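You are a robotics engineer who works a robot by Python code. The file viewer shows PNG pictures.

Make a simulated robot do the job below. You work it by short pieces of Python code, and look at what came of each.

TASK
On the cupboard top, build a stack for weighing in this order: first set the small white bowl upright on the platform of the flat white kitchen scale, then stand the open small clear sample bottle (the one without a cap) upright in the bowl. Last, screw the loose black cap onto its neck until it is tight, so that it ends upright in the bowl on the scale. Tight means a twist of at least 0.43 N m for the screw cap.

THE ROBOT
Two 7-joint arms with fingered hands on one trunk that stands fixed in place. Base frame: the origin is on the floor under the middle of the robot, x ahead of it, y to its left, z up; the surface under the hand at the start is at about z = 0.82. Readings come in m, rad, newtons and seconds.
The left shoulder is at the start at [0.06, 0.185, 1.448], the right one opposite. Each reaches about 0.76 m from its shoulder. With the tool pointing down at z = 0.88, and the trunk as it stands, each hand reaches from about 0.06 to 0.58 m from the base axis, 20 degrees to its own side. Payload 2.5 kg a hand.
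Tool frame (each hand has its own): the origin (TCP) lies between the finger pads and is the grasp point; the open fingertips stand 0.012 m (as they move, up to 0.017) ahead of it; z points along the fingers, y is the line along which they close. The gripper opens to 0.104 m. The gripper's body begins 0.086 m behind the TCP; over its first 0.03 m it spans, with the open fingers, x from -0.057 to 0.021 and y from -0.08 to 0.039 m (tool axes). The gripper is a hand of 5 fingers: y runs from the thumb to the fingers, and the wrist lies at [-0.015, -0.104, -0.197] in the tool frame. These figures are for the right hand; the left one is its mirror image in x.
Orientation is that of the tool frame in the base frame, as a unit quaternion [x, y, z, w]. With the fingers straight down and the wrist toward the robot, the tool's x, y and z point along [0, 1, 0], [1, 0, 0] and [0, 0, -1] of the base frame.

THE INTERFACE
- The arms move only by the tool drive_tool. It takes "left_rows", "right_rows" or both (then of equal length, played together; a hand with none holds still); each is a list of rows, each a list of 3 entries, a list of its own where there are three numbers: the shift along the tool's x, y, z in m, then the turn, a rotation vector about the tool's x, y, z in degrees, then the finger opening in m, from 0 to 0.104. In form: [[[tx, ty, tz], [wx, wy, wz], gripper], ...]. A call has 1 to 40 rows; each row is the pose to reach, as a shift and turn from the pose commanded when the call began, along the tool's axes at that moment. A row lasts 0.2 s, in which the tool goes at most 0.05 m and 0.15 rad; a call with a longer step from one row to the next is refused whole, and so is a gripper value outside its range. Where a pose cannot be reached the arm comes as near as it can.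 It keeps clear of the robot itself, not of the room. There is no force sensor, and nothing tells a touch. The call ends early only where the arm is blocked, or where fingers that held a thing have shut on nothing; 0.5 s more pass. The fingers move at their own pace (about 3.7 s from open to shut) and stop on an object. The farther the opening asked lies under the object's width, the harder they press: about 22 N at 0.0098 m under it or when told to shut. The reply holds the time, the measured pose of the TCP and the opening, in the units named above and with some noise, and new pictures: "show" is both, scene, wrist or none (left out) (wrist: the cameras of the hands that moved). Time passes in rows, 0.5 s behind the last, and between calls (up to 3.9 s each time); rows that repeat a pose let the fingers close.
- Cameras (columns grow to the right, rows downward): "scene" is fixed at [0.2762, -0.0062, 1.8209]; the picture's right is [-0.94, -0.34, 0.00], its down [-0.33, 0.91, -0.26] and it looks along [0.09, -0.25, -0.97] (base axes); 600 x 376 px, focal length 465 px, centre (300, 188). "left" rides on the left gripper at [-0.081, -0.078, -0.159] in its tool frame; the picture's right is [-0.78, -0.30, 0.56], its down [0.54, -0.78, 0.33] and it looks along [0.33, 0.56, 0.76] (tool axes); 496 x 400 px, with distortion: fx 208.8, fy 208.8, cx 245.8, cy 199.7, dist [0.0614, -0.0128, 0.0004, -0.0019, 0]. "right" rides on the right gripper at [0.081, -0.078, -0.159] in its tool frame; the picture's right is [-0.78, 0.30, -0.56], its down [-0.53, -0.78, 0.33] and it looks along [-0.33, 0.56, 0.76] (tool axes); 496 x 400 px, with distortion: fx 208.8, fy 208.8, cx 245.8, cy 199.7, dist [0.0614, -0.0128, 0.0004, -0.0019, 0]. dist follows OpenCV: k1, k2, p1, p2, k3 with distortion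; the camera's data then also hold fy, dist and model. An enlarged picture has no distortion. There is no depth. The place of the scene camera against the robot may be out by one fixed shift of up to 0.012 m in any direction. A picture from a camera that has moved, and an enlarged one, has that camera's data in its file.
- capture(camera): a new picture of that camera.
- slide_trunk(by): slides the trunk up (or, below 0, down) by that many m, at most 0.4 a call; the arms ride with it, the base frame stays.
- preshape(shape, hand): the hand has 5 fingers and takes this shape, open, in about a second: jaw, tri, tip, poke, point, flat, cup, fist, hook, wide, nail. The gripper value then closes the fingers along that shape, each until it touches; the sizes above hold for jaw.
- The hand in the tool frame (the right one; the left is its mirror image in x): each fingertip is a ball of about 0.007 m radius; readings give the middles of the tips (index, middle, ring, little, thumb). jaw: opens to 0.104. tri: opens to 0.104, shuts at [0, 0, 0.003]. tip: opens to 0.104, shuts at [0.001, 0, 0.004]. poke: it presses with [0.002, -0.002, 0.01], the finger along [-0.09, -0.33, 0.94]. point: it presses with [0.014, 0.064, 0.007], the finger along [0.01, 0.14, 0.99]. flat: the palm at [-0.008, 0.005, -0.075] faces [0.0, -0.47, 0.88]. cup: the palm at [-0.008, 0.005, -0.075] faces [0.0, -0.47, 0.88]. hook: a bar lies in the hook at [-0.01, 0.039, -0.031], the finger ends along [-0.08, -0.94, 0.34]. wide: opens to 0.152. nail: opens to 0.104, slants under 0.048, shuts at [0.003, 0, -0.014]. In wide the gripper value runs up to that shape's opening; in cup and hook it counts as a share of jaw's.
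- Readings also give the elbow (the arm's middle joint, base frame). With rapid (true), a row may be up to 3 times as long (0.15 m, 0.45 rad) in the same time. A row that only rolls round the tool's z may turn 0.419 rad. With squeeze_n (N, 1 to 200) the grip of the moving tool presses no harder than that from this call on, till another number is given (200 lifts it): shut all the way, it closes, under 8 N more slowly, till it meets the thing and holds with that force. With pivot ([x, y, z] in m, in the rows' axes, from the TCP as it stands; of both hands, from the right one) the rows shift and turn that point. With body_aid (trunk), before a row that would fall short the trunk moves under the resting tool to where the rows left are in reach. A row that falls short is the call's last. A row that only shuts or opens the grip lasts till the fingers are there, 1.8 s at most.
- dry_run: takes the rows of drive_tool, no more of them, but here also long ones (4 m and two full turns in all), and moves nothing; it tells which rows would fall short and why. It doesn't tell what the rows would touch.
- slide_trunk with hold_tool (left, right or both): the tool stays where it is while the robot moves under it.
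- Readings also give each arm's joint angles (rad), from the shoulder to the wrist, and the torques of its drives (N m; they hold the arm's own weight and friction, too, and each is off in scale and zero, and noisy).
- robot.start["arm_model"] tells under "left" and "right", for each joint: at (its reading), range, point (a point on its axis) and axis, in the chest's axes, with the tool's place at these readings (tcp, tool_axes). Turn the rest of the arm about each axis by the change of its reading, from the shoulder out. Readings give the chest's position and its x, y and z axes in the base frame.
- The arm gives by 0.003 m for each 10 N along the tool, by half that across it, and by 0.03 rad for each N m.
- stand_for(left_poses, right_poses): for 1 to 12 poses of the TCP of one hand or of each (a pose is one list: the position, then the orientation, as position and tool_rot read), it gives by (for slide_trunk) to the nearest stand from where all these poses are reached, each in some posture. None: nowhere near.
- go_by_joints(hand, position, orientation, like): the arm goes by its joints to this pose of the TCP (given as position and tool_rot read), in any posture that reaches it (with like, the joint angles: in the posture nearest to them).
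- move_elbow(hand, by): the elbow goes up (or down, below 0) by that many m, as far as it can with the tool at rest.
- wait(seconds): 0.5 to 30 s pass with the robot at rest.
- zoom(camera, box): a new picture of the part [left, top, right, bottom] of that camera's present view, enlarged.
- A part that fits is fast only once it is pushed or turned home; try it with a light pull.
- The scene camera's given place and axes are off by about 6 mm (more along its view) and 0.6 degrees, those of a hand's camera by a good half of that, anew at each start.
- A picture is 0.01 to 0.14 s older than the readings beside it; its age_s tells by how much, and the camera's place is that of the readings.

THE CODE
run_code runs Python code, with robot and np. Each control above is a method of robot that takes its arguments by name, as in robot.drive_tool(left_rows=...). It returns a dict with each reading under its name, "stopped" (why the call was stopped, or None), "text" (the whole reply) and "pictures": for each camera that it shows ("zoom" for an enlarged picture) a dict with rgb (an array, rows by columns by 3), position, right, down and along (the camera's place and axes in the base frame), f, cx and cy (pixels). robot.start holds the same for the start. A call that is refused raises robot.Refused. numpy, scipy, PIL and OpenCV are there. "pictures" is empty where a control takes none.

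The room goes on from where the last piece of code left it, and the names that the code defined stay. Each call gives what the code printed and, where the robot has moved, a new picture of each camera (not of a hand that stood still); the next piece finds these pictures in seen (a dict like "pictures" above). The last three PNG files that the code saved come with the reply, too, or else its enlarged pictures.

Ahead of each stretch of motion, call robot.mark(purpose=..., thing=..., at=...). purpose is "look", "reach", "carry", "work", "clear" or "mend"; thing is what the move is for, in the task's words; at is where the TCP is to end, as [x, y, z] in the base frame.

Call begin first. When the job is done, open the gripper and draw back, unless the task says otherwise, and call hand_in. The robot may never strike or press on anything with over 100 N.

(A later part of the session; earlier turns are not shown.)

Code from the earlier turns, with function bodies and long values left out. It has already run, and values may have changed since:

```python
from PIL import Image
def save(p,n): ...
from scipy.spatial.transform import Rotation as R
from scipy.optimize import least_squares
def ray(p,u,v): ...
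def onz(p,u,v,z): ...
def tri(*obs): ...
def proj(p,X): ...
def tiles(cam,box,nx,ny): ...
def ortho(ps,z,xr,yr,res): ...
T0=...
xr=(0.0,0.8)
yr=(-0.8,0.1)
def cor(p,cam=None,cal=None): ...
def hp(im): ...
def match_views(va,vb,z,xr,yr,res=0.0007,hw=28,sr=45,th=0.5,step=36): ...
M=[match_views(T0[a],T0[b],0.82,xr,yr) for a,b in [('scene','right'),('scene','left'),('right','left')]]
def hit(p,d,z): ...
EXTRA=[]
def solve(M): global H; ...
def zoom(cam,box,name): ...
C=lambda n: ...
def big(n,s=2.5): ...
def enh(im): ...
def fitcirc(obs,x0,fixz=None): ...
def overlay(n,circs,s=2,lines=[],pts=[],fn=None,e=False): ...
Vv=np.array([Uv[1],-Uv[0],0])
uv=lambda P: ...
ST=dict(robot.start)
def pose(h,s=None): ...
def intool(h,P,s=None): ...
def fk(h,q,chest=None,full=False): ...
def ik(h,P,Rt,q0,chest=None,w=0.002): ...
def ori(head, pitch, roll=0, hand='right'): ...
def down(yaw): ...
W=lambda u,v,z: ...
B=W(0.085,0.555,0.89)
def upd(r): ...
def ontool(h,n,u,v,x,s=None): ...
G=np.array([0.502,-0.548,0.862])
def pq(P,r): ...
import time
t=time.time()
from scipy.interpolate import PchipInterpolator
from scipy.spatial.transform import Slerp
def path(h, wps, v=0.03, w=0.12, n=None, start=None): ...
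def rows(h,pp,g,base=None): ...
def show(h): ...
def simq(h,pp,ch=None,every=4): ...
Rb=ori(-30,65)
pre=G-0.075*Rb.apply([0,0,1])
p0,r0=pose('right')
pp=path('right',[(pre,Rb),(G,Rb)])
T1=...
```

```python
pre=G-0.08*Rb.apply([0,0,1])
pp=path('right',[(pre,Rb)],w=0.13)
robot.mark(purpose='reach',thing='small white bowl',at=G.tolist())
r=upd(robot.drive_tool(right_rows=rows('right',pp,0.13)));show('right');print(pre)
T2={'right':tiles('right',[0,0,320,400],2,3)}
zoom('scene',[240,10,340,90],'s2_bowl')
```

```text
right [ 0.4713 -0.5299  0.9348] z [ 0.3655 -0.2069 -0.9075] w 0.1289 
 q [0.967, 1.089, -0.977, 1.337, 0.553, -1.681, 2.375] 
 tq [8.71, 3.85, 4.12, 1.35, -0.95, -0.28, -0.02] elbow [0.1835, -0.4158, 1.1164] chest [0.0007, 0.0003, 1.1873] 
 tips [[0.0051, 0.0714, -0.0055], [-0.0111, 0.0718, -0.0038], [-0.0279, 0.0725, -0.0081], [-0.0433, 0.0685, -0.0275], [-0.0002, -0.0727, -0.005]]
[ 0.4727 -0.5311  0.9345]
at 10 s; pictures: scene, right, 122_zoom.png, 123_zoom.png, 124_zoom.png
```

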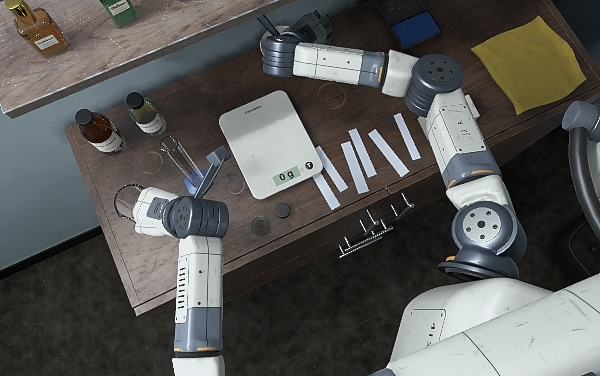

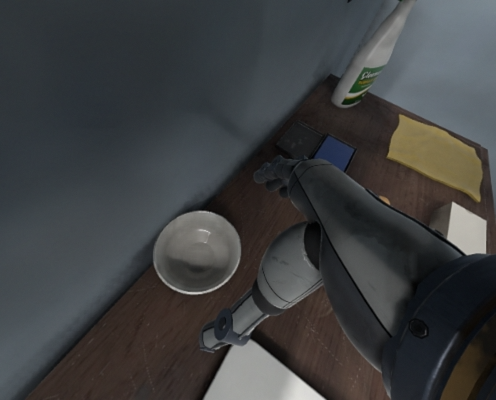

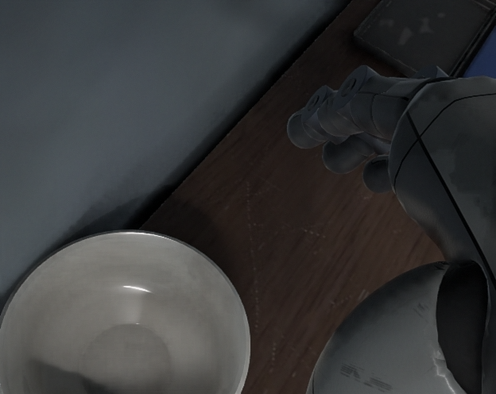

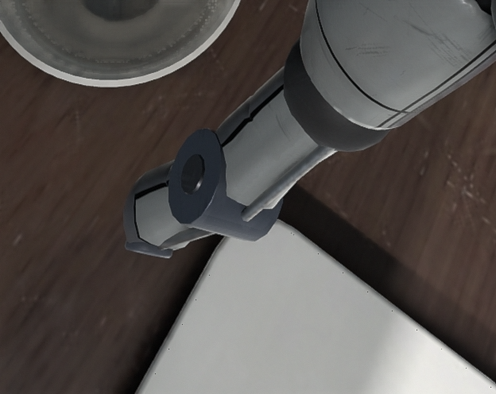

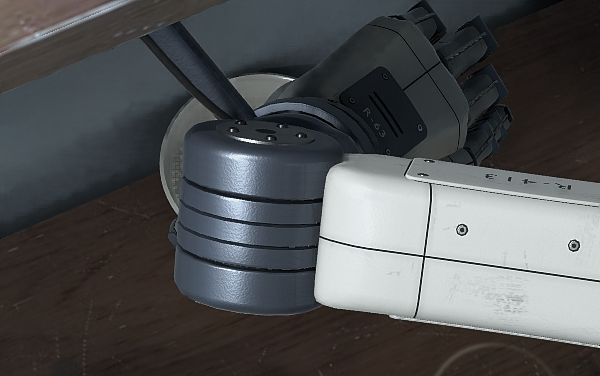

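```python
T2={'right':tiles('right',[20,100,496,400],3,2)}
for a,b in [(T1['scene'],T2['right']),(T0['right'],T2['right'])]:
    M.append(match_views(a,b,H,xr,yr,sr=20))
CAL=solve(M)
zoom('right',[135,200,260,302],'r2_bowl');Image.fromarray(enh(big('r2_bowl',2))).save('r2_bowl.png')
```

```text
{'scene': array([-0.0067,  0.0063,  0.0007, -0.0037,  0.0118,  0.0129]), 'left': array([-0.0024, -0.    , -0.0003,  0.0028,  0.0003,  0.0011]), 'right': array([ 0.0008, -0.0026,  0.0035, -0.002 ,  0.0089, -0.0015])} 0.8209451756158012 
sd [0.0015 0.0014 0.002  0.0013 0.0012 0.0024 0.0013 0.0008 0.0015 0.0014 0.0009 0.0019 0.0007 0.0009 0.0017 0.0014 0.001  0.0019 0.0019]
[(166, np.float64(0.00045)), (88, np.float64(0.00031)), (98, np.float64(0.00057)), (80, np.float64(0.00043)), (114, np.float64(0.00061)), (46, np.float64(0.0003)), (104, np.float64(0.00037)), (29, np.float64(0.00092)), (15, np.float64(0.00088))]
at 10 s; pictures: r2_bowl.png
```

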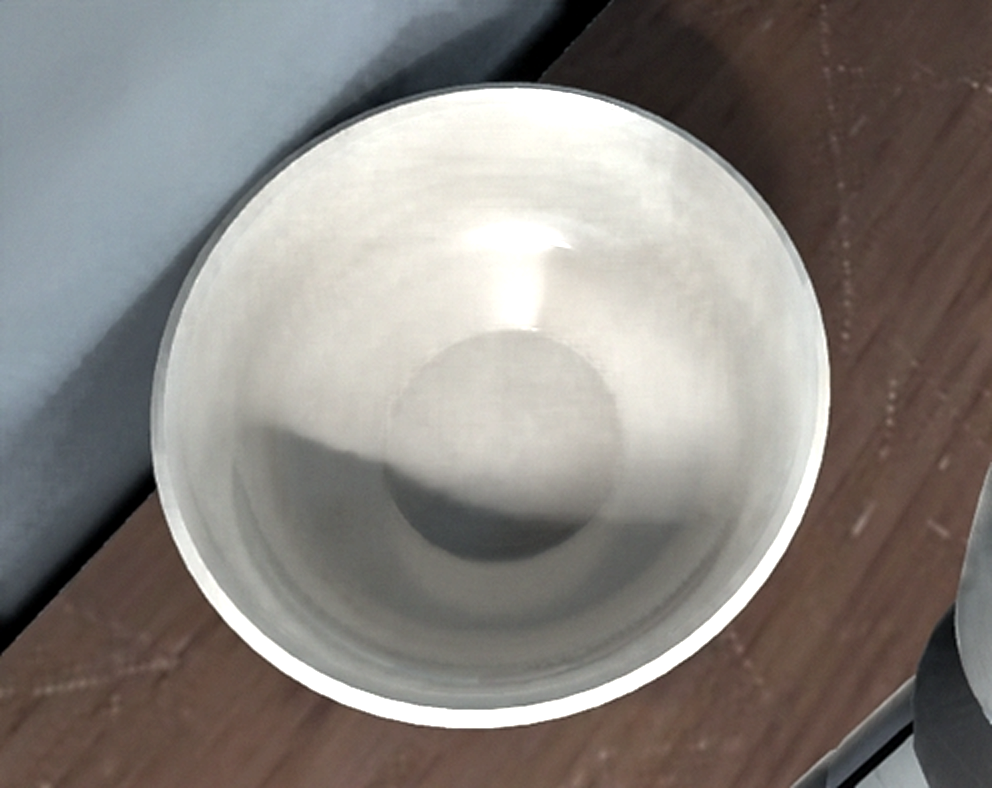

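```python
OB_rim=[('s_bowl',1,[(265,73),(215,84),(176,116),(160,163),(178,216),(215,243),(255,252),(300,243),(335,97)]),('r_bowl',1,[(210,87),(165,103),(140,145),(135,185),(150,243),(190,293),(235,309),(260,103),(298,147),(315,200)]),
 ('r2_bowl',2,[(510,82),(330,127),(205,247),(151,420),(185,560),(300,682),(475,729),(650,685),(790,540),(830,385),(790,235),(670,120)])]
rim=fitcirc(OB_rim,[.5,-.55,.86,.05]);print('rim',rim)
fl=fitcirc([('r2_bowl',2,[(510,330),(420,370),(385,450),(420,532),(500,562),(590,522),(624,445),(590,360)]),('s_bowl',2,[(530,470),(470,445),(453,405),(590,440),(606,395)]),('r_bowl',2,[(360,335),(315,365),(305,420),(390,502),(430,470)])],[.5,-.55,.83,.02]);print('floor',fl)
print('wall',uv(onz(C('r2_bowl'),0,657/2,H)),uv(onz(C('r2_bowl'),612/2,0,H)),uv(rim[0][:3]))
print(intool('right',rim[0][:3]))
```

```text
rim (array([ 0.5064, -0.5535,  0.8634,  0.0501]), np.float64(0.001289384940910708))
floor (array([ 0.5061, -0.553 ,  0.8294,  0.0196]), np.float64(0.0010243324548267346))
wall [0.0258 0.7925 0.8209] [-0.1293  0.7896  0.8209] [-0.0432  0.7489  0.8634]
[0.0083 0.0032 0.0825]
at 10 s; pictures: none, as the robot has not moved
```

```python
Cb=np.array([0.5062,-0.5532,0.8535]);G=Cb+Rb.apply([0.002,0,-0.003])
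CMD={'right':(pre,Rb)}
def go(h,pp,g,**kw):
    r=upd(robot.drive_tool(**{h+'_rows':rows(h,pp,g,CMD.get(h))},**kw))
    if r['stopped']: CMD.pop(h,None);print(r['text'])
    else: CMD[h]=pp[-1]
    return r
pp=path('right',[(G-0.035*Rb.apply([0,0,1]),Rb),(G,Rb)],v=0.016,start=CMD['right'])
go('right',pp,0.126);show('right');print(G)
zoom('right',[150,120,350,380],'r3a')
```

```text
right [ 0.5057 -0.553   0.8577] z [ 0.3632 -0.2078 -0.9083] w 0.1266 
 q [0.96, 0.85, -1.007, 0.853, 0.45, -1.388, 2.316] 
 tq [10.4, 3.75, 2.68, 1.64, -0.9, -0.21, 0.01] elbow [0.2249, -0.3761, 1.087] chest [0.0006, 0.0003, 1.1873] 
 tips [[0.0059, 0.0699, -0.0045], [-0.0113, 0.07, -0.0027], [-0.027, 0.0696, -0.0059], [-0.0435, 0.0671, -0.0267], [0.0001, -0.0699, -0.0041]]
[ 0.5067 -0.5535  0.8571]
at 12 s; pictures: scene, right, 134_zoom.png
```

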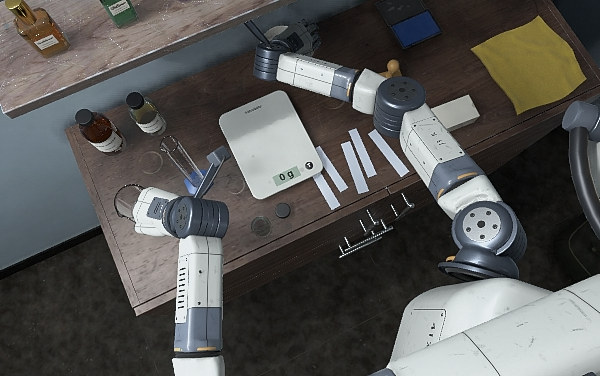

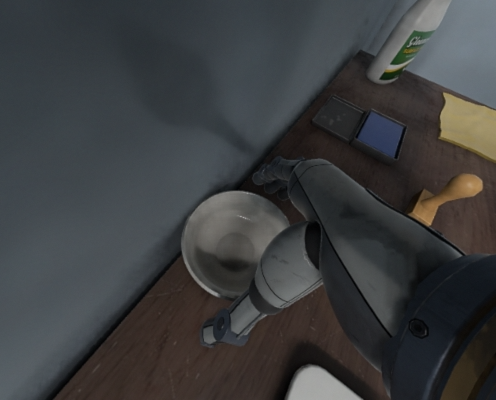

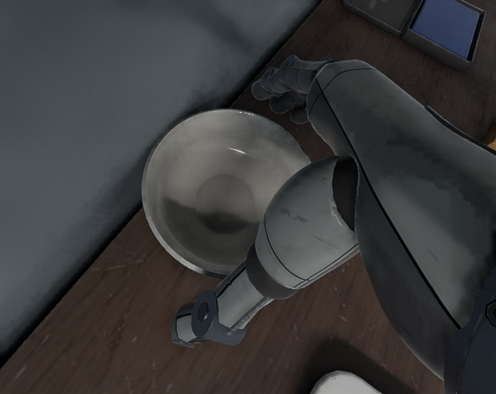

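```python
overlay('r3a',[rim[0],fl[0]])
G2=G-[0,0,0.0015]
go('right',[(G2,Rb)]*8,np.r_[np.linspace(0.118,0.088,6),0.088,0.088],squeeze_n=14);show('right')
zoom('right',[150,120,350,380],'r3b');overlay('r3b',[rim[0],fl[0]])
```

```text
right [ 0.5052 -0.5531  0.8568] z [ 0.3632 -0.2078 -0.9083] w 0.0972 
 q [0.958, 0.848, -1.007, 0.852, 0.449, -1.384, 2.318] 
 tq [9.12, 3.93, 2.55, 0.99, -0.67, -0.12, -0.07] elbow [0.2242, -0.3762, 1.0852] chest [0.0004, 0.0005, 1.1873] 
 tips [[0.0079, 0.0584, 0.0032], [-0.011, 0.0519, 0.0041], [-0.0272, 0.0493, 0.0005], [-0.043, 0.0501, -0.0143], [0.0006, -0.0537, 0.0029]]
at 15 s; pictures: scene, right, r3a.png, r3b.png
```

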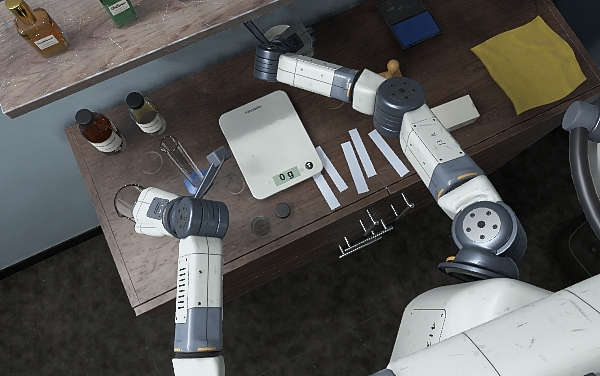

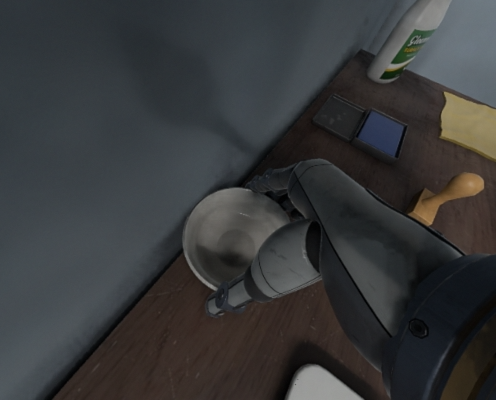

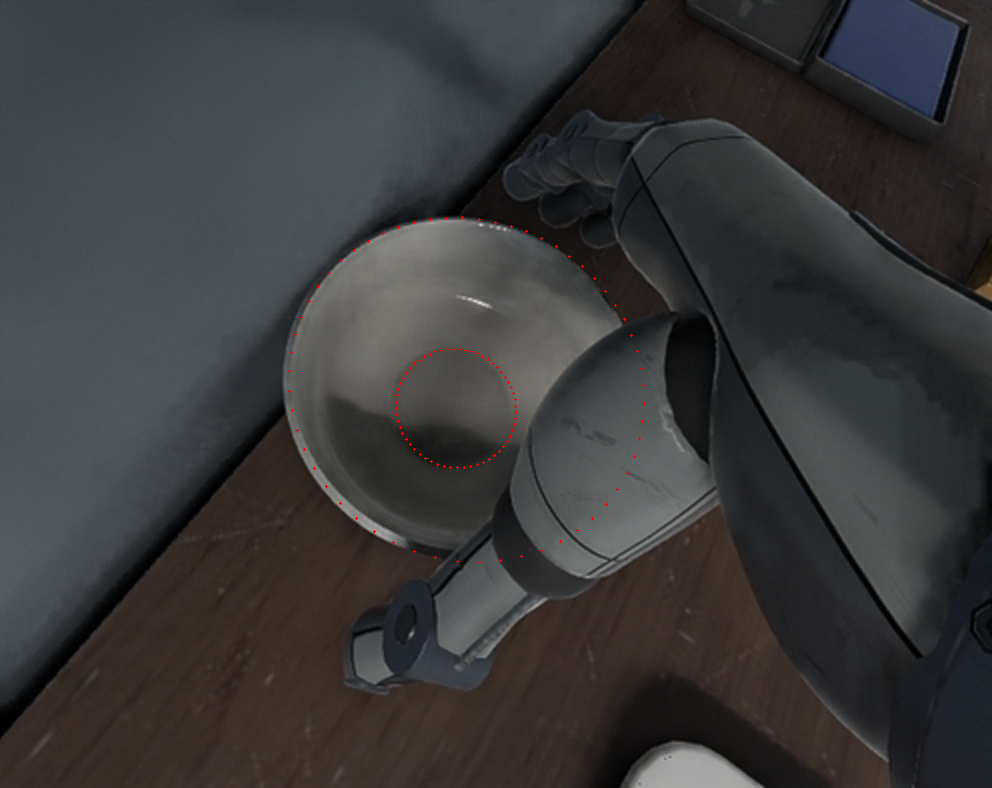

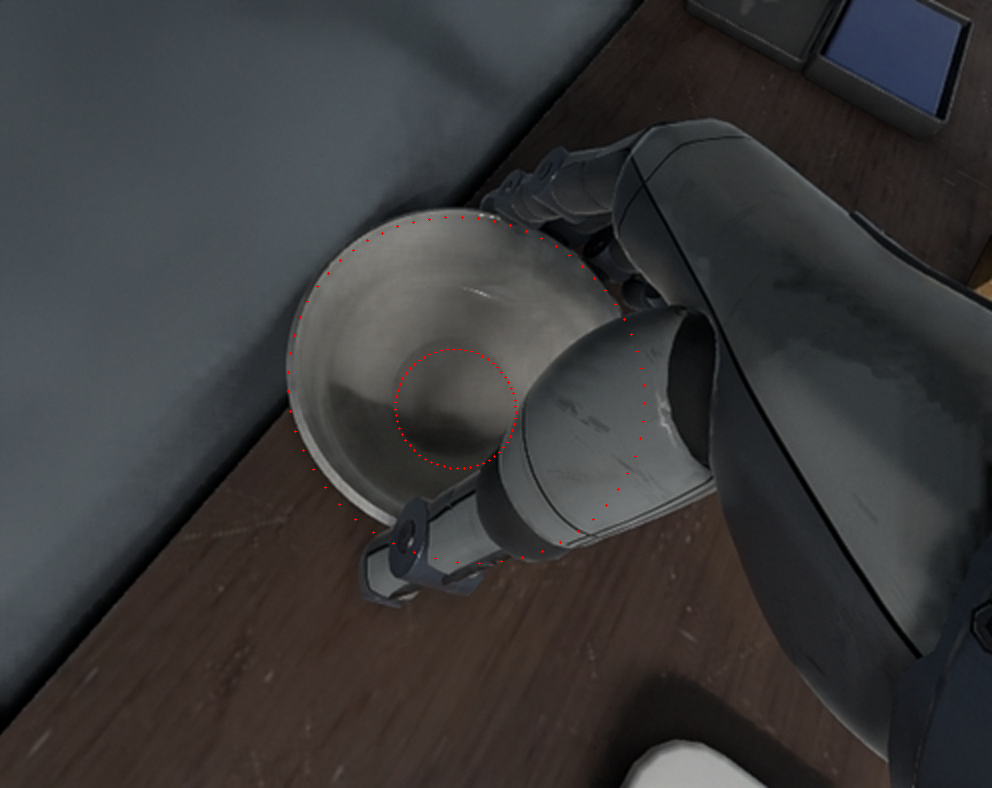

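```python
sp=tri((C('s_scale'),257.5,216),(C('r_scale'),233,117),(C('l_scale'),405,186));print(sp);ZS=sp[0][2]
for q in [(52,84),(384,48),(446,272),(113,365),(113,163),(161,251)]: print('scale',uv(onz(C('r_scale'),*q,ZS)))
Rp=ori(25,65);dz=ZS-H
PL=W(0.091,0.555,G2[2]+dz)
pp=path('right',[(G2-0.012*Vv+[0,0,0.03],Rb),(G2*0.72+PL*0.28+[0,0,0.05],ori(-18,65)),(PL+[0,0,0.02],Rp)],v=0.02,w=0.09,start=CMD['right'])
print(len(pp),robot.dry_run(right_rows=rows('right',pp,0.088,CMD['right']))['text'])
robot.mark(purpose='carry',thing='small white bowl',at=PL.tolist())
go('right',pp,0.088);show('right')
zoom('right',[150,120,350,380],'r4');Image.fromarray(big('r4',2)).save('r4.png')
zoom('scene',[200,70,340,210],'s4');Image.fromarray(big('s4',2)).save('s4.png')
```

```text
(array([ 0.4791, -0.2831,  0.8389]), [0.0002, 0.0004, 0.0002])
scale [0.1697 0.4463 0.8389]
scale [0.1678 0.666  0.8389]
scale [-0.0137  0.6535  0.8389]
scale [0.0002 0.4393 0.8389]
scale [0.1149 0.4657 0.8389]
scale [0.0556 0.4774 0.8389]
16 every row is in reach
right fingertips at the last pose, as now bent (base frame): [[0.492, -0.371, 0.893], [0.475, -0.372, 0.884], [0.46, -0.377, 0.881], [0.441, -0.386, 0.888], [0.439, -0.272, 0.89]]
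right [ 0.4614 -0.3201  0.8915] z [ 0.3809  0.1762 -0.9076] w 0.0973 
 q [0.709, 1.237, -1.07, 2.061, 0.415, -1.344, 2.227] 
 tq [7.08, 3.89, 4.82, 1.68, -0.98, -0.08, 0.01] elbow [0.135, -0.4338, 1.1145] chest [0.0007, 0.0003, 1.1877] 
 tips [[0.0062, 0.0585, 0.0031], [-0.011, 0.0519, 0.0041], [-0.0272, 0.0493, 0.0005], [-0.043, 0.0501, -0.0143], [-0.0016, -0.0543, 0.0034]]
at 18 s; pictures: scene, right, r4.png, s4.png
```

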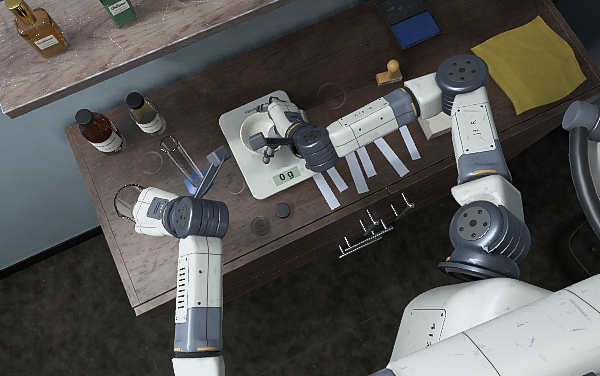

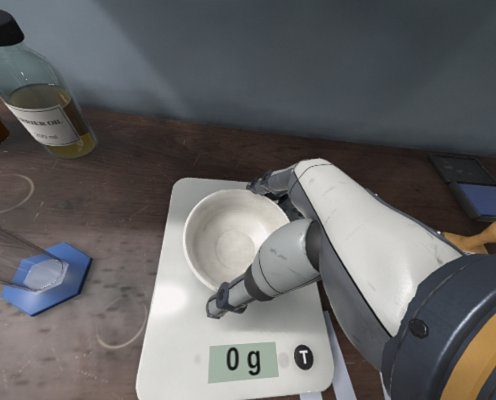

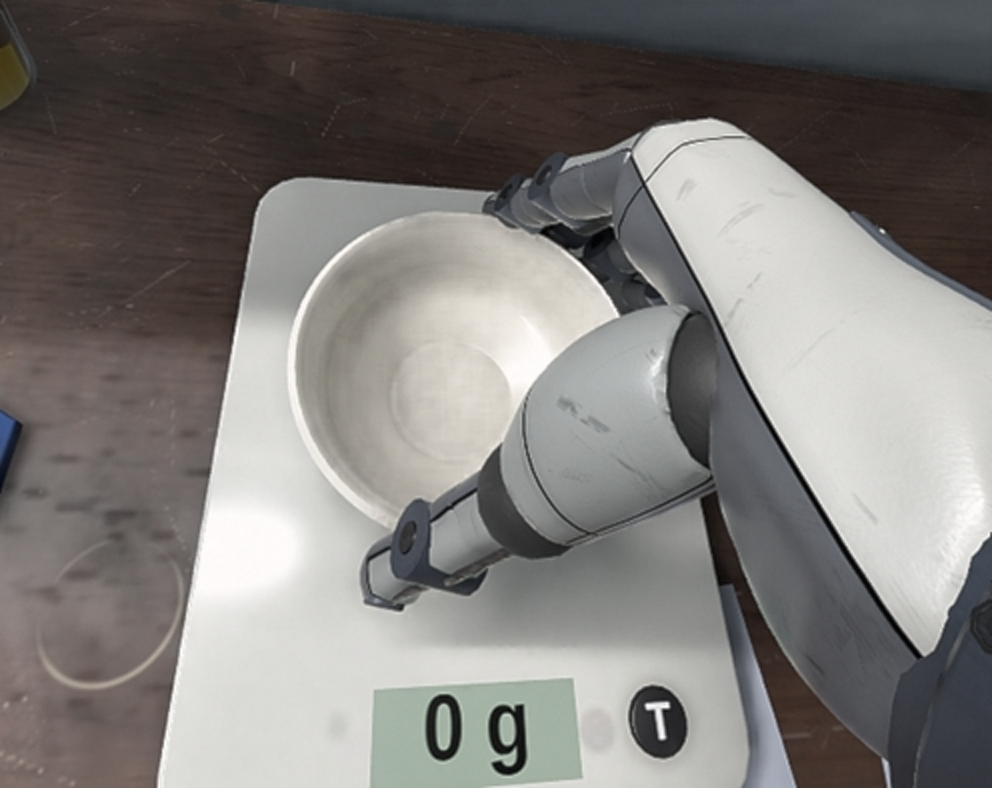

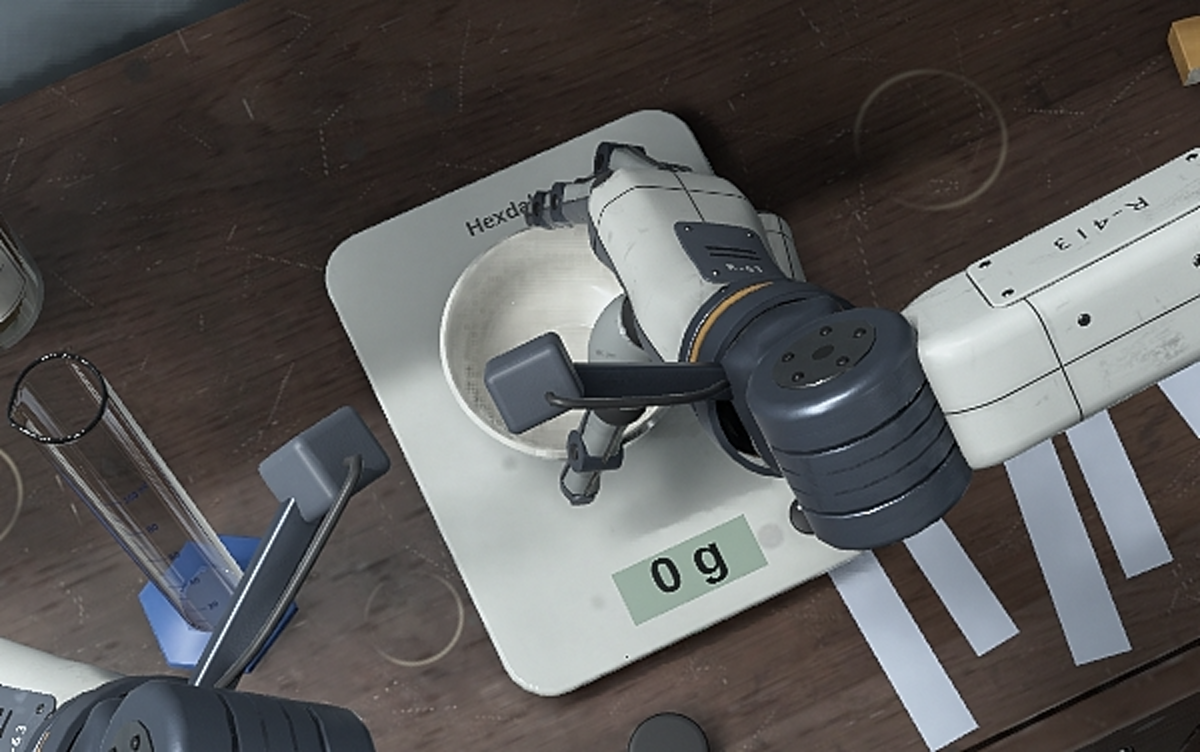

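```python
T4=tiles('right',[0,90,496,400],3,2)
for a,b in [(T0['scene'],T4),(T1['left'],T4)]: M.append(match_views(a,b,H,xr,yr,sr=20))
CAL=solve(M)
pp=path('right',[(PL+[0,0,0.002],Rp)],v=0.006,start=CMD['right'])
go('right',pp,0.088);show('right')
zoom('right',[150,140,350,400],'r5');Image.fromarray(big('r5',2)).save('r5.png')
```

```text
{'scene': array([-0.0075,  0.0053,  0.0029, -0.0043,  0.0117,  0.0164]), 'left': array([-0.0011, -0.0009,  0.0018,  0.0049,  0.0015,  0.0038]), 'right': array([ 0.    , -0.0024,  0.006 , -0.0034,  0.0099,  0.0013])} 0.8187846098945666 
sd [0.0012 0.0013 0.0007 0.0012 0.001  0.001  0.0004 0.0003 0.0006 0.0007 0.0005 0.0008 0.0003 0.0004 0.0006 0.0007 0.0005 0.0007 0.0006]
[(166, np.float64(0.00053)), (88, np.float64(0.00032)), (98, np.float64(0.00058)), (80, np.float64(0.00045)), (114, np.float64(0.00068)), (46, np.float64(0.00028)), (104, np.float64(0.00035)), (29, np.float64(0.00082)), (15, np.float64(0.00092)), (66, np.float64(0.00035)), (41, np.float64(0.00019))]
right [ 0.4598 -0.3213  0.876 ] z [ 0.3807  0.1778 -0.9074] w 0.0969 
 q [0.674, 1.218, -1.086, 2.026, 0.372, -1.311, 2.251] 
 tq [6.9, 3.73, 4.44, 1.59, -0.9, -0.11, 0.0] elbow [0.1363, -0.4315, 1.1069] chest [0.0006, 0.0003, 1.1877] 
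 tips [[0.0062, 0.0585, 0.0031], [-0.011, 0.0519, 0.0041], [-0.0272, 0.0493, 0.0005], [-0.043, 0.0501, -0.0143], [0.0001, -0.0533, 0.003]]
at 20 s; pictures: scene, right, r5.png
```

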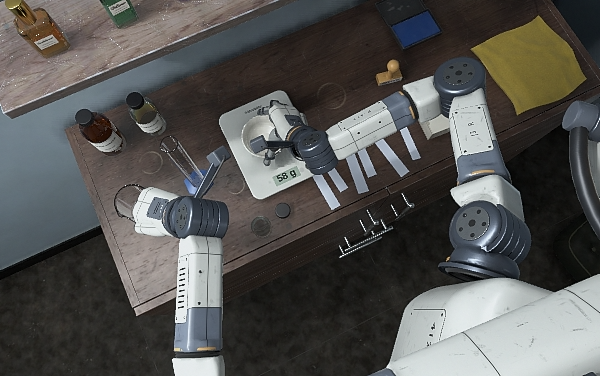

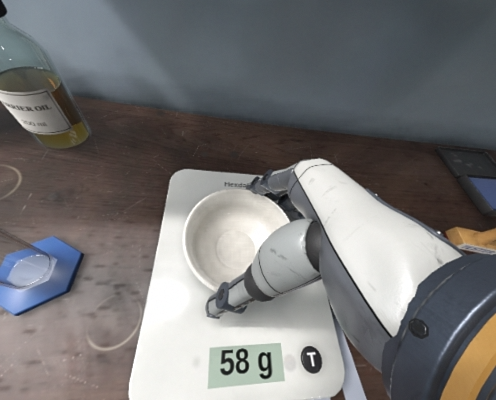

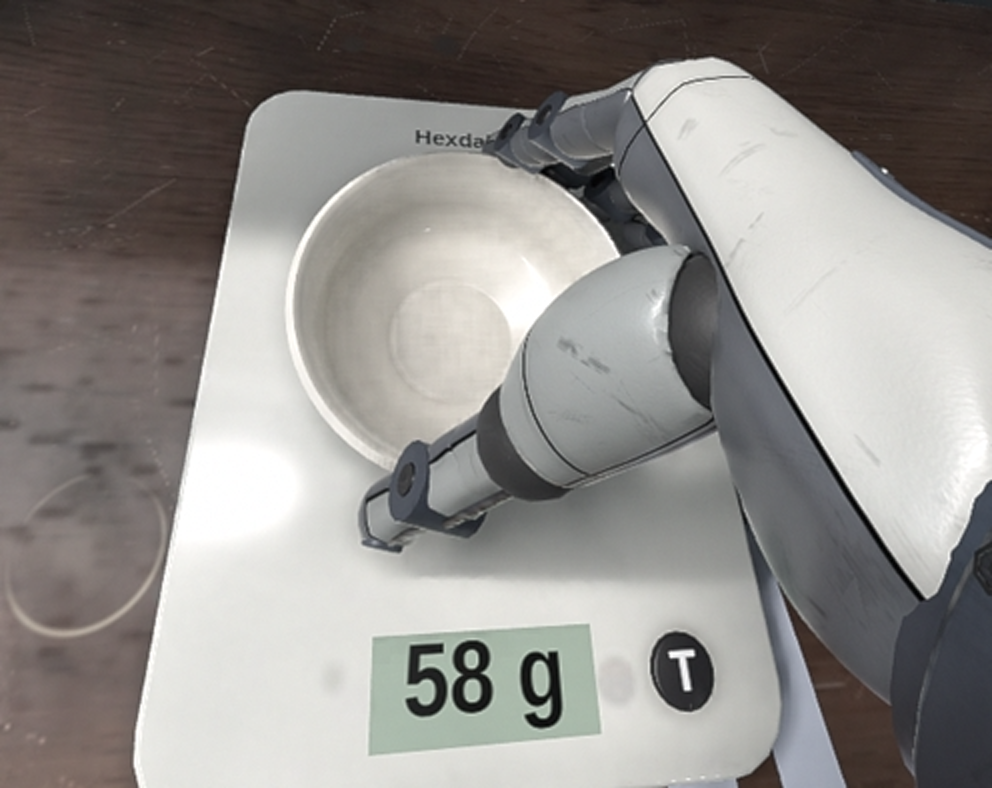

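```python
P1=PL+[0,0,0.001]
up=PL+np.array([-0.012,0.0,0.045]);mid=np.array([0.385,-0.225,0.935])
Rc=down(-25)
robot.mark(purpose='clear',thing='small white bowl',at=up.tolist())
go('right',[(P1,Rp)]*5,[0.097,0.104,0.112,0.12,0.122])
pp=path('right',[(up,Rp)],v=0.018,start=CMD['right'])
go('right',pp,0.122);show('right')
zoom('right',[130,170,300,340],'r6');Image.fromarray(big('r6',2)).save('r6.png')
zoom('scene',[200,70,340,210],'s6');Image.fromarray(big('s6',2)).save('s6.png')
```

```text
right [ 0.448  -0.3208  0.9171] z [ 0.3807  0.1778 -0.9074] w 0.1236 
 q [0.717, 1.3, -1.025, 2.154, 0.475, -1.393, 2.218] 
 tq [7.05, 4.33, 4.97, 1.62, -0.77, -0.13, -0.1] elbow [0.1271, -0.4413, 1.1288] chest [0.0006, 0.0003, 1.1877] 
 tips [[0.006, 0.0673, -0.0028], [-0.0122, 0.0676, -0.0009], [-0.027, 0.0681, -0.0048], [-0.0428, 0.0641, -0.024], [0.0005, -0.0685, -0.004]]
at 24 s; pictures: scene, right, r6.png, s6.png
```

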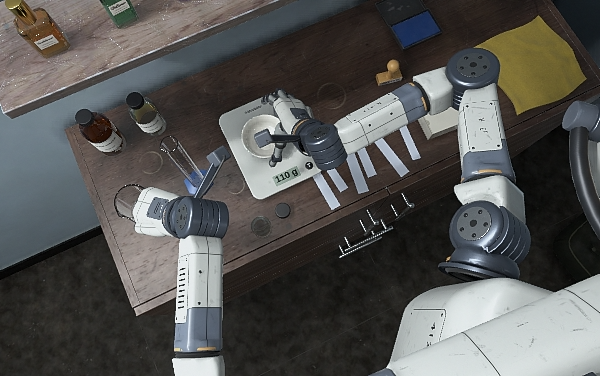

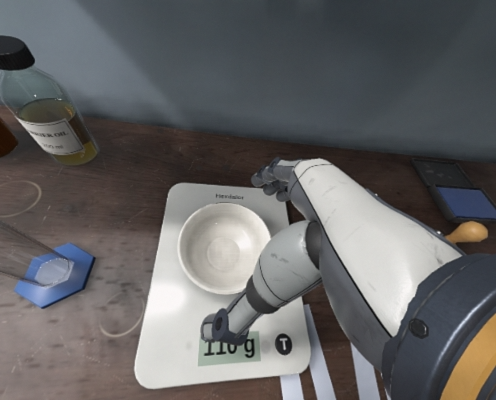

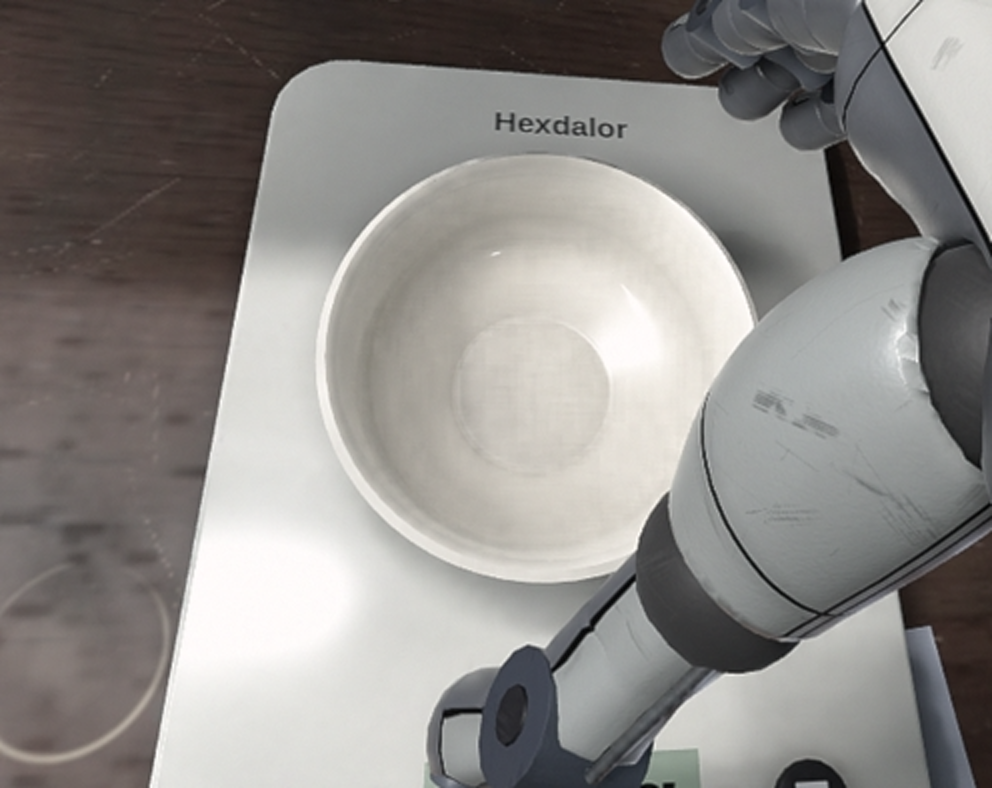

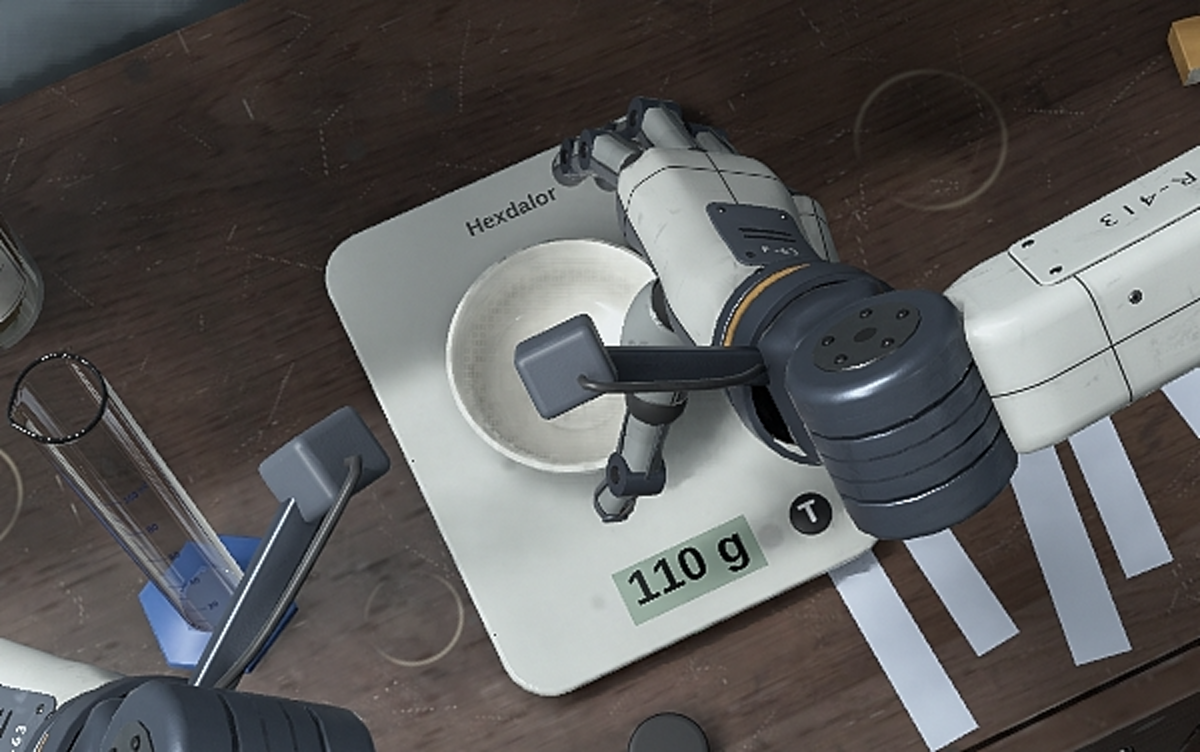

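```python
OB_cap=[('s_bc',1,[(369,122),(328,162),(411,162),(340,133),(399,133)]),('r_bc',1,[(280,252),(224,295),(337,295),(242,264),(320,265)]),('l_bc',1,[(370,260),(415,228),(325,246),(292,210),(402,251)]),('r1_cap',2,[(420,190),(300,214),(232,275),(560,215),(670,280),(730,360)])]
cap=fitcirc(OB_cap,[.37,-.19,.833,.017]);print('cap',cap)
capb=fitcirc([('r1_cap',2,[(270,505),(380,585),(470,611),(560,615),(660,592),(725,540)])],[.37,-.19,H,.017],H);print(capb,H)
Cc=np.array([cap[0][0],cap[0][1],H])
Rc=down(-25)
pp=path('right',[(np.array([0.392,-0.235,0.915]),down(-38)*R.from_euler('y',6,degrees=True)),(Cc+[0,0,0.055],Rc)],v=0.022,w=0.1,start=CMD['right'])
simq('right',pp)
robot.mark(purpose='reach',thing='loose black cap',at=(Cc+[0,0,0.015]).tolist())
upd(robot.preshape(shape='tri',hand='right'))
d=robot.dry_run(right_rows=rows('right',pp+[(Cc+[0,0,0.015],Rc)],0.055,CMD['right']));print(len(pp),d['text'])
```

```text
cap (array([ 0.378 , -0.191 ,  0.8315,  0.0167]), np.float64(0.00036177633004992604))
(array([ 0.3787, -0.1905,  0.8188,  0.0172]), np.float64(7.93656755569902e-05)) 0.8187846098945666
0 [ 0.72  1.31 -1.03  2.17  0.48 -1.39  2.19] 0.0 elbow [ 0.1254 -0.4411  1.1296]
4 [ 0.77  1.25 -1.07  2.32  0.53 -1.54  1.93] 0.0 elbow [ 0.1389 -0.4352  1.1212]
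8 [ 0.81  1.06 -1.2   2.35  0.46 -1.66  1.7 ] 0.0 elbow [ 0.1726 -0.4114  1.0907]
10 [ 0.79  1.   -1.25  2.33  0.39 -1.65  1.66] 0.0 elbow [ 0.1793 -0.4021  1.0783]
11 every row is in reach
right fingertips at the last pose, as now bent (base frame): [[0.435, -0.207, 0.83], [0.427, -0.223, 0.829], [0.361, -0.21, 0.885], [0.354, -0.22, 0.889], [0.324, -0.165, 0.831]]
at 25 s; pictures: scene, right
```

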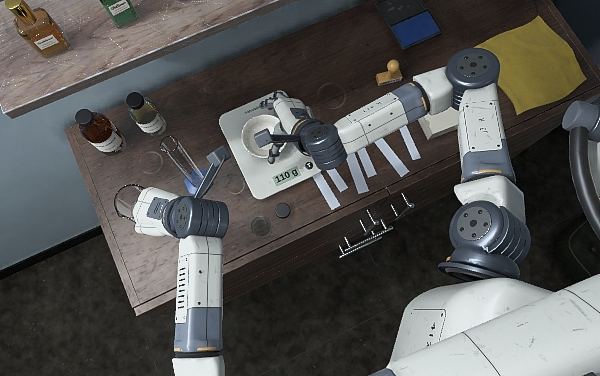

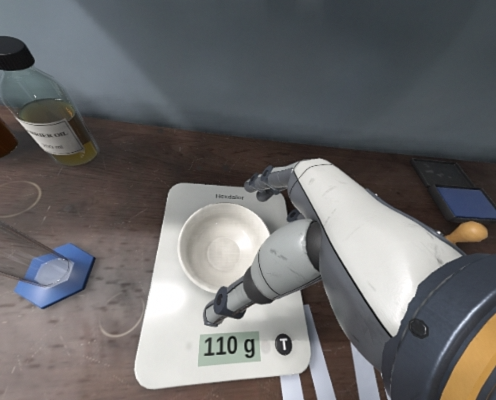

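```python
Rc=down(6)
pp=path('right',[(np.array([0.392,-0.24,0.915]),down(-15)*R.from_euler('y',6,degrees=True)),(Cc+[0,-0.002,0.052],Rc)],v=0.022,w=0.12,start=CMD['right'])
d=robot.dry_run(right_rows=rows('right',pp+[(Cc+[0,0,0.015],Rc)],0.046,CMD['right']));print(len(pp),d['text'])
if 'every row' in d['text']:
    go('right',pp,0.046);show('right')
    zoom('right',[160,150,310,330],'r7');p,r=pose('right');overlay('r7',[cap[0]],pts=p+r.apply(np.array(ST['right_fingertips'])))
    zoom('scene',[235,170,335,250],'s7');overlay('s7',[cap[0]],pts=p+r.apply(np.array(ST['right_fingertips'])))
    zoom('left',[380,300,496,400],'l7');overlay('l7',[cap[0]],pts=p+r.apply(np.array(ST['right_fingertips'])))
```

```text
13 every row is in reach
right fingertips at the last pose, as now bent (base frame): [[0.435, -0.175, 0.83], [0.437, -0.193, 0.829], [0.373, -0.216, 0.885], [0.372, -0.228, 0.889], [0.319, -0.196, 0.831]]
right [ 0.378  -0.1921  0.8699] z [-0.0015  0.0013 -1.    ] w 0.046 
 q [0.766, 1.236, -1.25, 2.316, 0.49, -1.094, 1.162] 
 tq [6.43, 3.4, 4.31, 1.9, -0.53, 0.34, 0.01] elbow [0.1399, -0.4372, 1.1158] chest [0.0006, 0.0003, 1.188] 
 tips [[0.0087, 0.0303, 0.0039], [-0.0093, 0.0292, 0.0044], [-0.0247, -0.0065, -0.0551], [-0.0363, -0.0078, -0.0618], [0.0005, -0.0313, 0.003]]
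at 28 s; pictures: scene, right, r7.png, s7.png, l7.png
```

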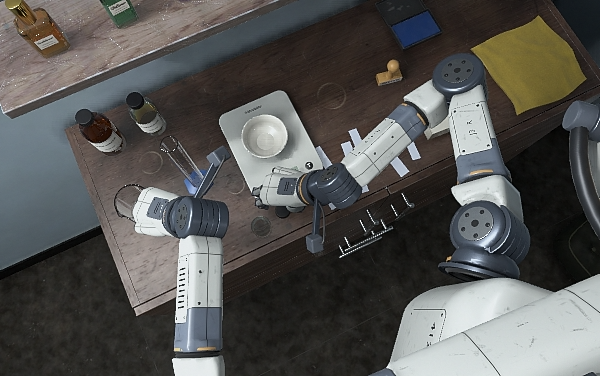

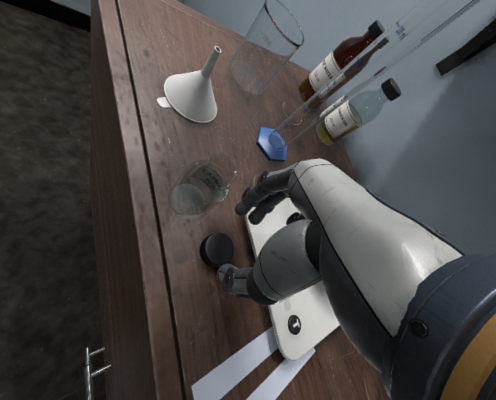

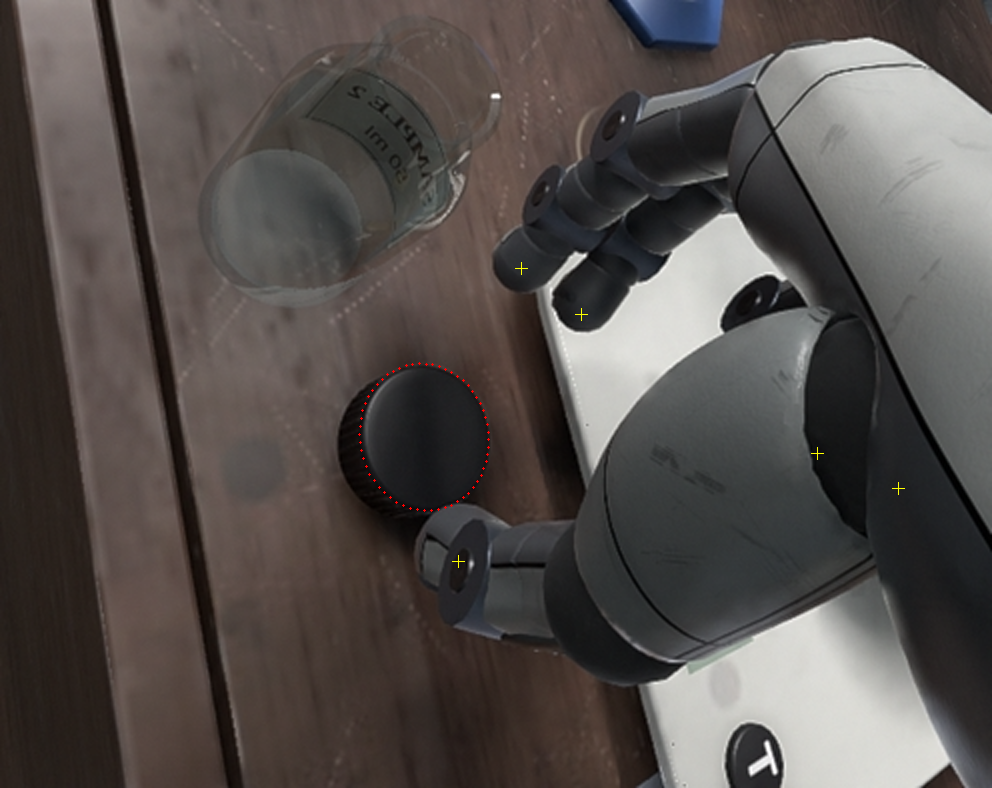

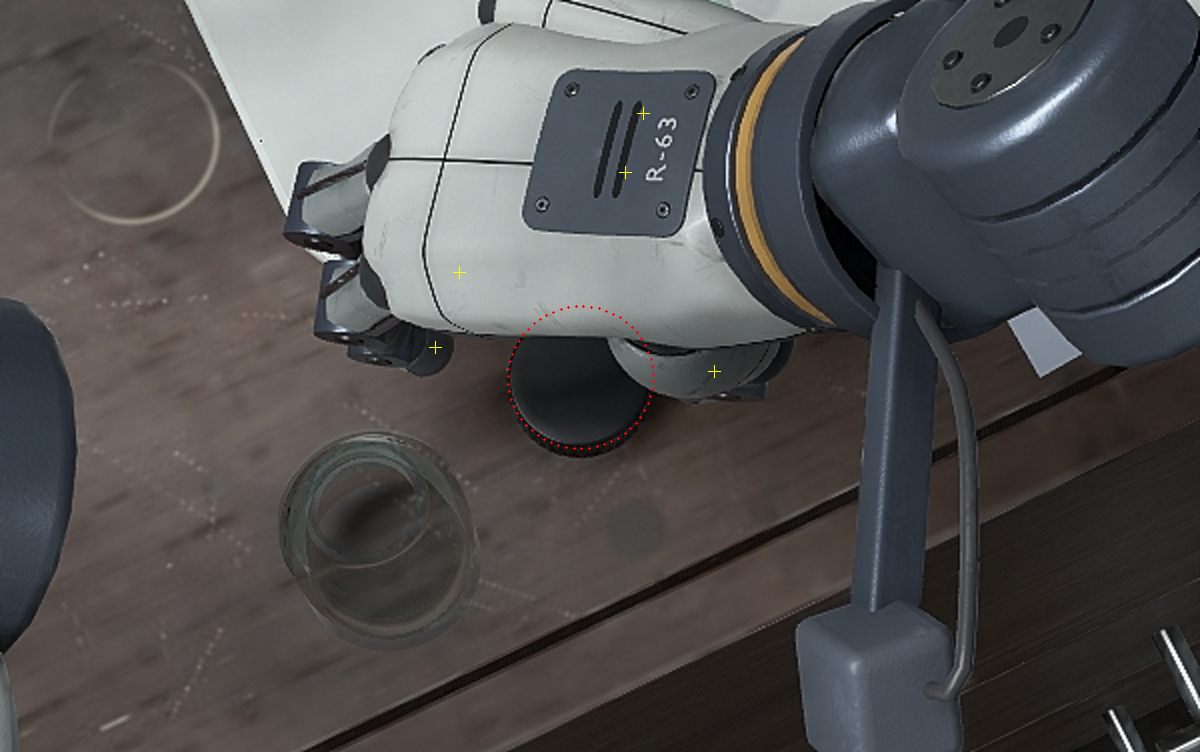

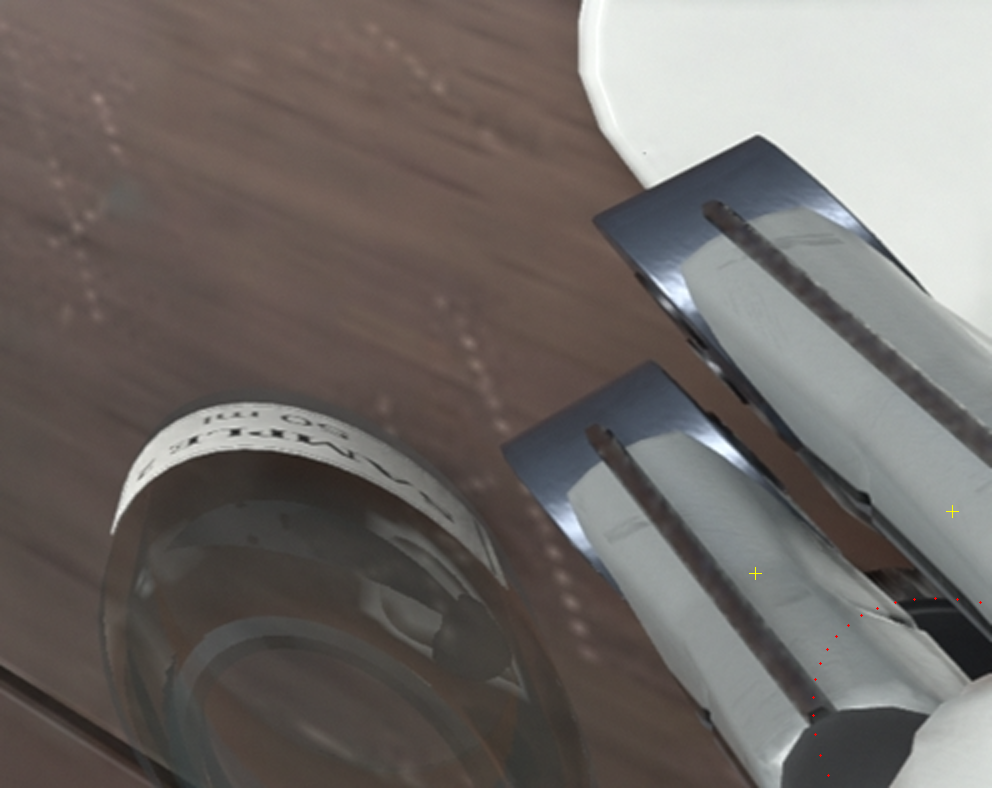

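```python
T7=tiles('right',[80,0,330,400],2,3)
for a,b in [(T0['scene'],T7),(T1['left'],T7),(T1['right'],T7),(T4,T7)]: M.append(match_views(a,b,H,xr,yr,sr=16,step=24))
def vkey(p): return (p['cam'],)+tuple(np.round(p['position'],4))
def solve2(M):
    global H
    keys=sorted({vkey(m[s]) for m in M for s in 'ab' if m[s]['cam']!='scene'})
    def un(x): return {'scene':x[:6],'left':x[6:12],'right':x[12:18]},x[18]
    def f(x,raw=False):
        cal,h=un(x);r=[]
        def cc(p):
            c=cal[p['cam']]
            if p['cam']!='scene': i=keys.index(vkey(p));c=c+x[19+6*i:25+6*i]
            return cor(p,cal={p['cam']:c})
        for m in M:
            if len(m['da'])==0: continue
            e=(hit(cc(m['a']),m['da'],h)-hit(cc(m['b']),m['db'],h))[:,:2]
            if raw: r.append(e);continue
            e=e/0.0005;n=np.linalg.norm(e,axis=1,keepdims=True)+1e-9
            r.append((e*np.sqrt(np.log1p(n*n))/n).ravel()*min(1,np.sqrt(30/len(e))))
        if raw: return r
        for g in EXTRA: r.append(g(cal,h))
        r+= [x[:3]/np.array([.007,.007,.01]),x[3:6]/0.01,x[6:9]/0.0035,x[9:12]/0.006,x[12:15]/0.0035,x[15:18]/0.006,[(h-0.82)/0.004],x[19:]/np.tile([.0004]*3+[.001]*3,len(keys))]
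        return np.concatenate(r)
    x0=np.r_[CAL['scene'],CAL['left'],CAL['right'],H,np.zeros(6*len(keys))]
    s=least_squares(f,x0,x_scale=0.003);cal,H=un(s.x)
    sd=np.sqrt(np.diag(np.linalg.inv(s.jac.T@s.jac)))
    print(cal,H,'\nsd',sd[:19],'\n',s.x[19:].reshape(-1,6))
    print([(len(e),float(np.round(np.median(np.linalg.norm(e,axis=1)),5))) for e in f(s.x,True)])
    return cal
CAL=solve2(M)
OB_cap.append(('r7',2,[(420,364),(465,382),(489,435),(470,490),(385,378)]))
cap=fitcirc(OB_cap,[.37,-.19,.833,.017]);print('cap',cap,intool('right',cap[0][:3]))
for n,u,v,x in [('iPIP',615,125,.0165),('iDIP',541,196,.016),('tIP',461,570,.009)]: print(n,ontool('right','r7',u/2,v/2,x))
for u,v in [(540,300),(560,380),(588,470)]: print('scale edge',intool('right',onz(C('r7'),u/2,v/2,H+0.018)),uv(onz(C('r7'),u/2,v/2,H+0.018)))
for u,v in [(570,688),(700,627),(800,580)]: print('scale edge s',intool('right',onz(C('s6'),u/2,v/2,H+0.012)),uv(onz(C('s6'),u/2,v/2,H+0.012)))
print(uv(cap[0][:3]))
```

```text
{'scene': array([-0.0021,  0.0007,  0.0027, -0.0084,  0.0081,  0.0097]), 'left': array([-0.0001,  0.0006, -0.0005,  0.0015, -0.0026, -0.0009]), 'right': array([ 0.0014, -0.0006,  0.0054,  0.0013,  0.0059, -0.0028])} 0.8208123777619912 
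sd [0.0014 0.0016 0.0019 0.0014 0.0012 0.0018 0.0013 0.0008 0.0014 0.0016 0.0015 0.0017 0.0006 0.0007 0.0015 0.001  0.0009 0.0015 0.0017] 
 [[ 0.0003  0.      0.0003 -0.0001  0.0003  0.0003]
 [-0.0003  0.     -0.0003  0.0002 -0.0004 -0.0003]
 [ 0.0003 -0.0004 -0.0004  0.0009  0.0007 -0.001 ]
 [ 0.0001  0.0001 -0.0004 -0.0003  0.0008  0.0008]
 [-0.0002  0.0003  0.0005 -0.0002 -0.0002 -0.0003]
 [-0.0002 -0.0001 -0.0001 -0.     -0.0005  0.0008]
 [ 0.      0.0001  0.0004 -0.0004 -0.0006 -0.0004]]
[(166, 0.00029), (88, 0.00031), (98, 0.00042), (80, 0.00039), (114, 0.00036), (46, 0.00027), (104, 0.00032), (29, 0.00028), (15, 0.00012), (66, 0.00024), (41, 0.00012), (74, 0.0007), (81, 0.00045), (77, 0.00043), (28, 0.00054)]
cap (array([ 0.3761, -0.1915,  0.833 ,  0.0167]), np.float64(0.000886143083307124)) [ 0.0008 -0.0018  0.0369]
iPIP [ 0.0165  0.0456 -0.0329]
iDIP [ 0.016   0.0381 -0.0105]
tIP [ 0.009  -0.0386 -0.0184]
scale edge [-0.0122  0.0426  0.031 ] [0.1511 0.4414 0.8388]
scale edge [-0.0249  0.0262  0.031 ] [0.1303 0.4407 0.8388]
scale edge [-0.0402  0.0092  0.031 ] [0.1074 0.4415 0.8388]
scale edge s [-0.0163  0.0436  0.037 ] [0.1492 0.4452 0.8328]
scale edge s [-0.0531 -0.0017  0.037 ] [0.0908 0.4445 0.8328]
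scale edge s [-0.0818 -0.037   0.037 ] [0.0453 0.4439 0.8328]
[0.1252 0.403  0.833 ]
at 28 s; pictures: 170_zoom.png, 171_zoom.png, 172_zoom.png
```

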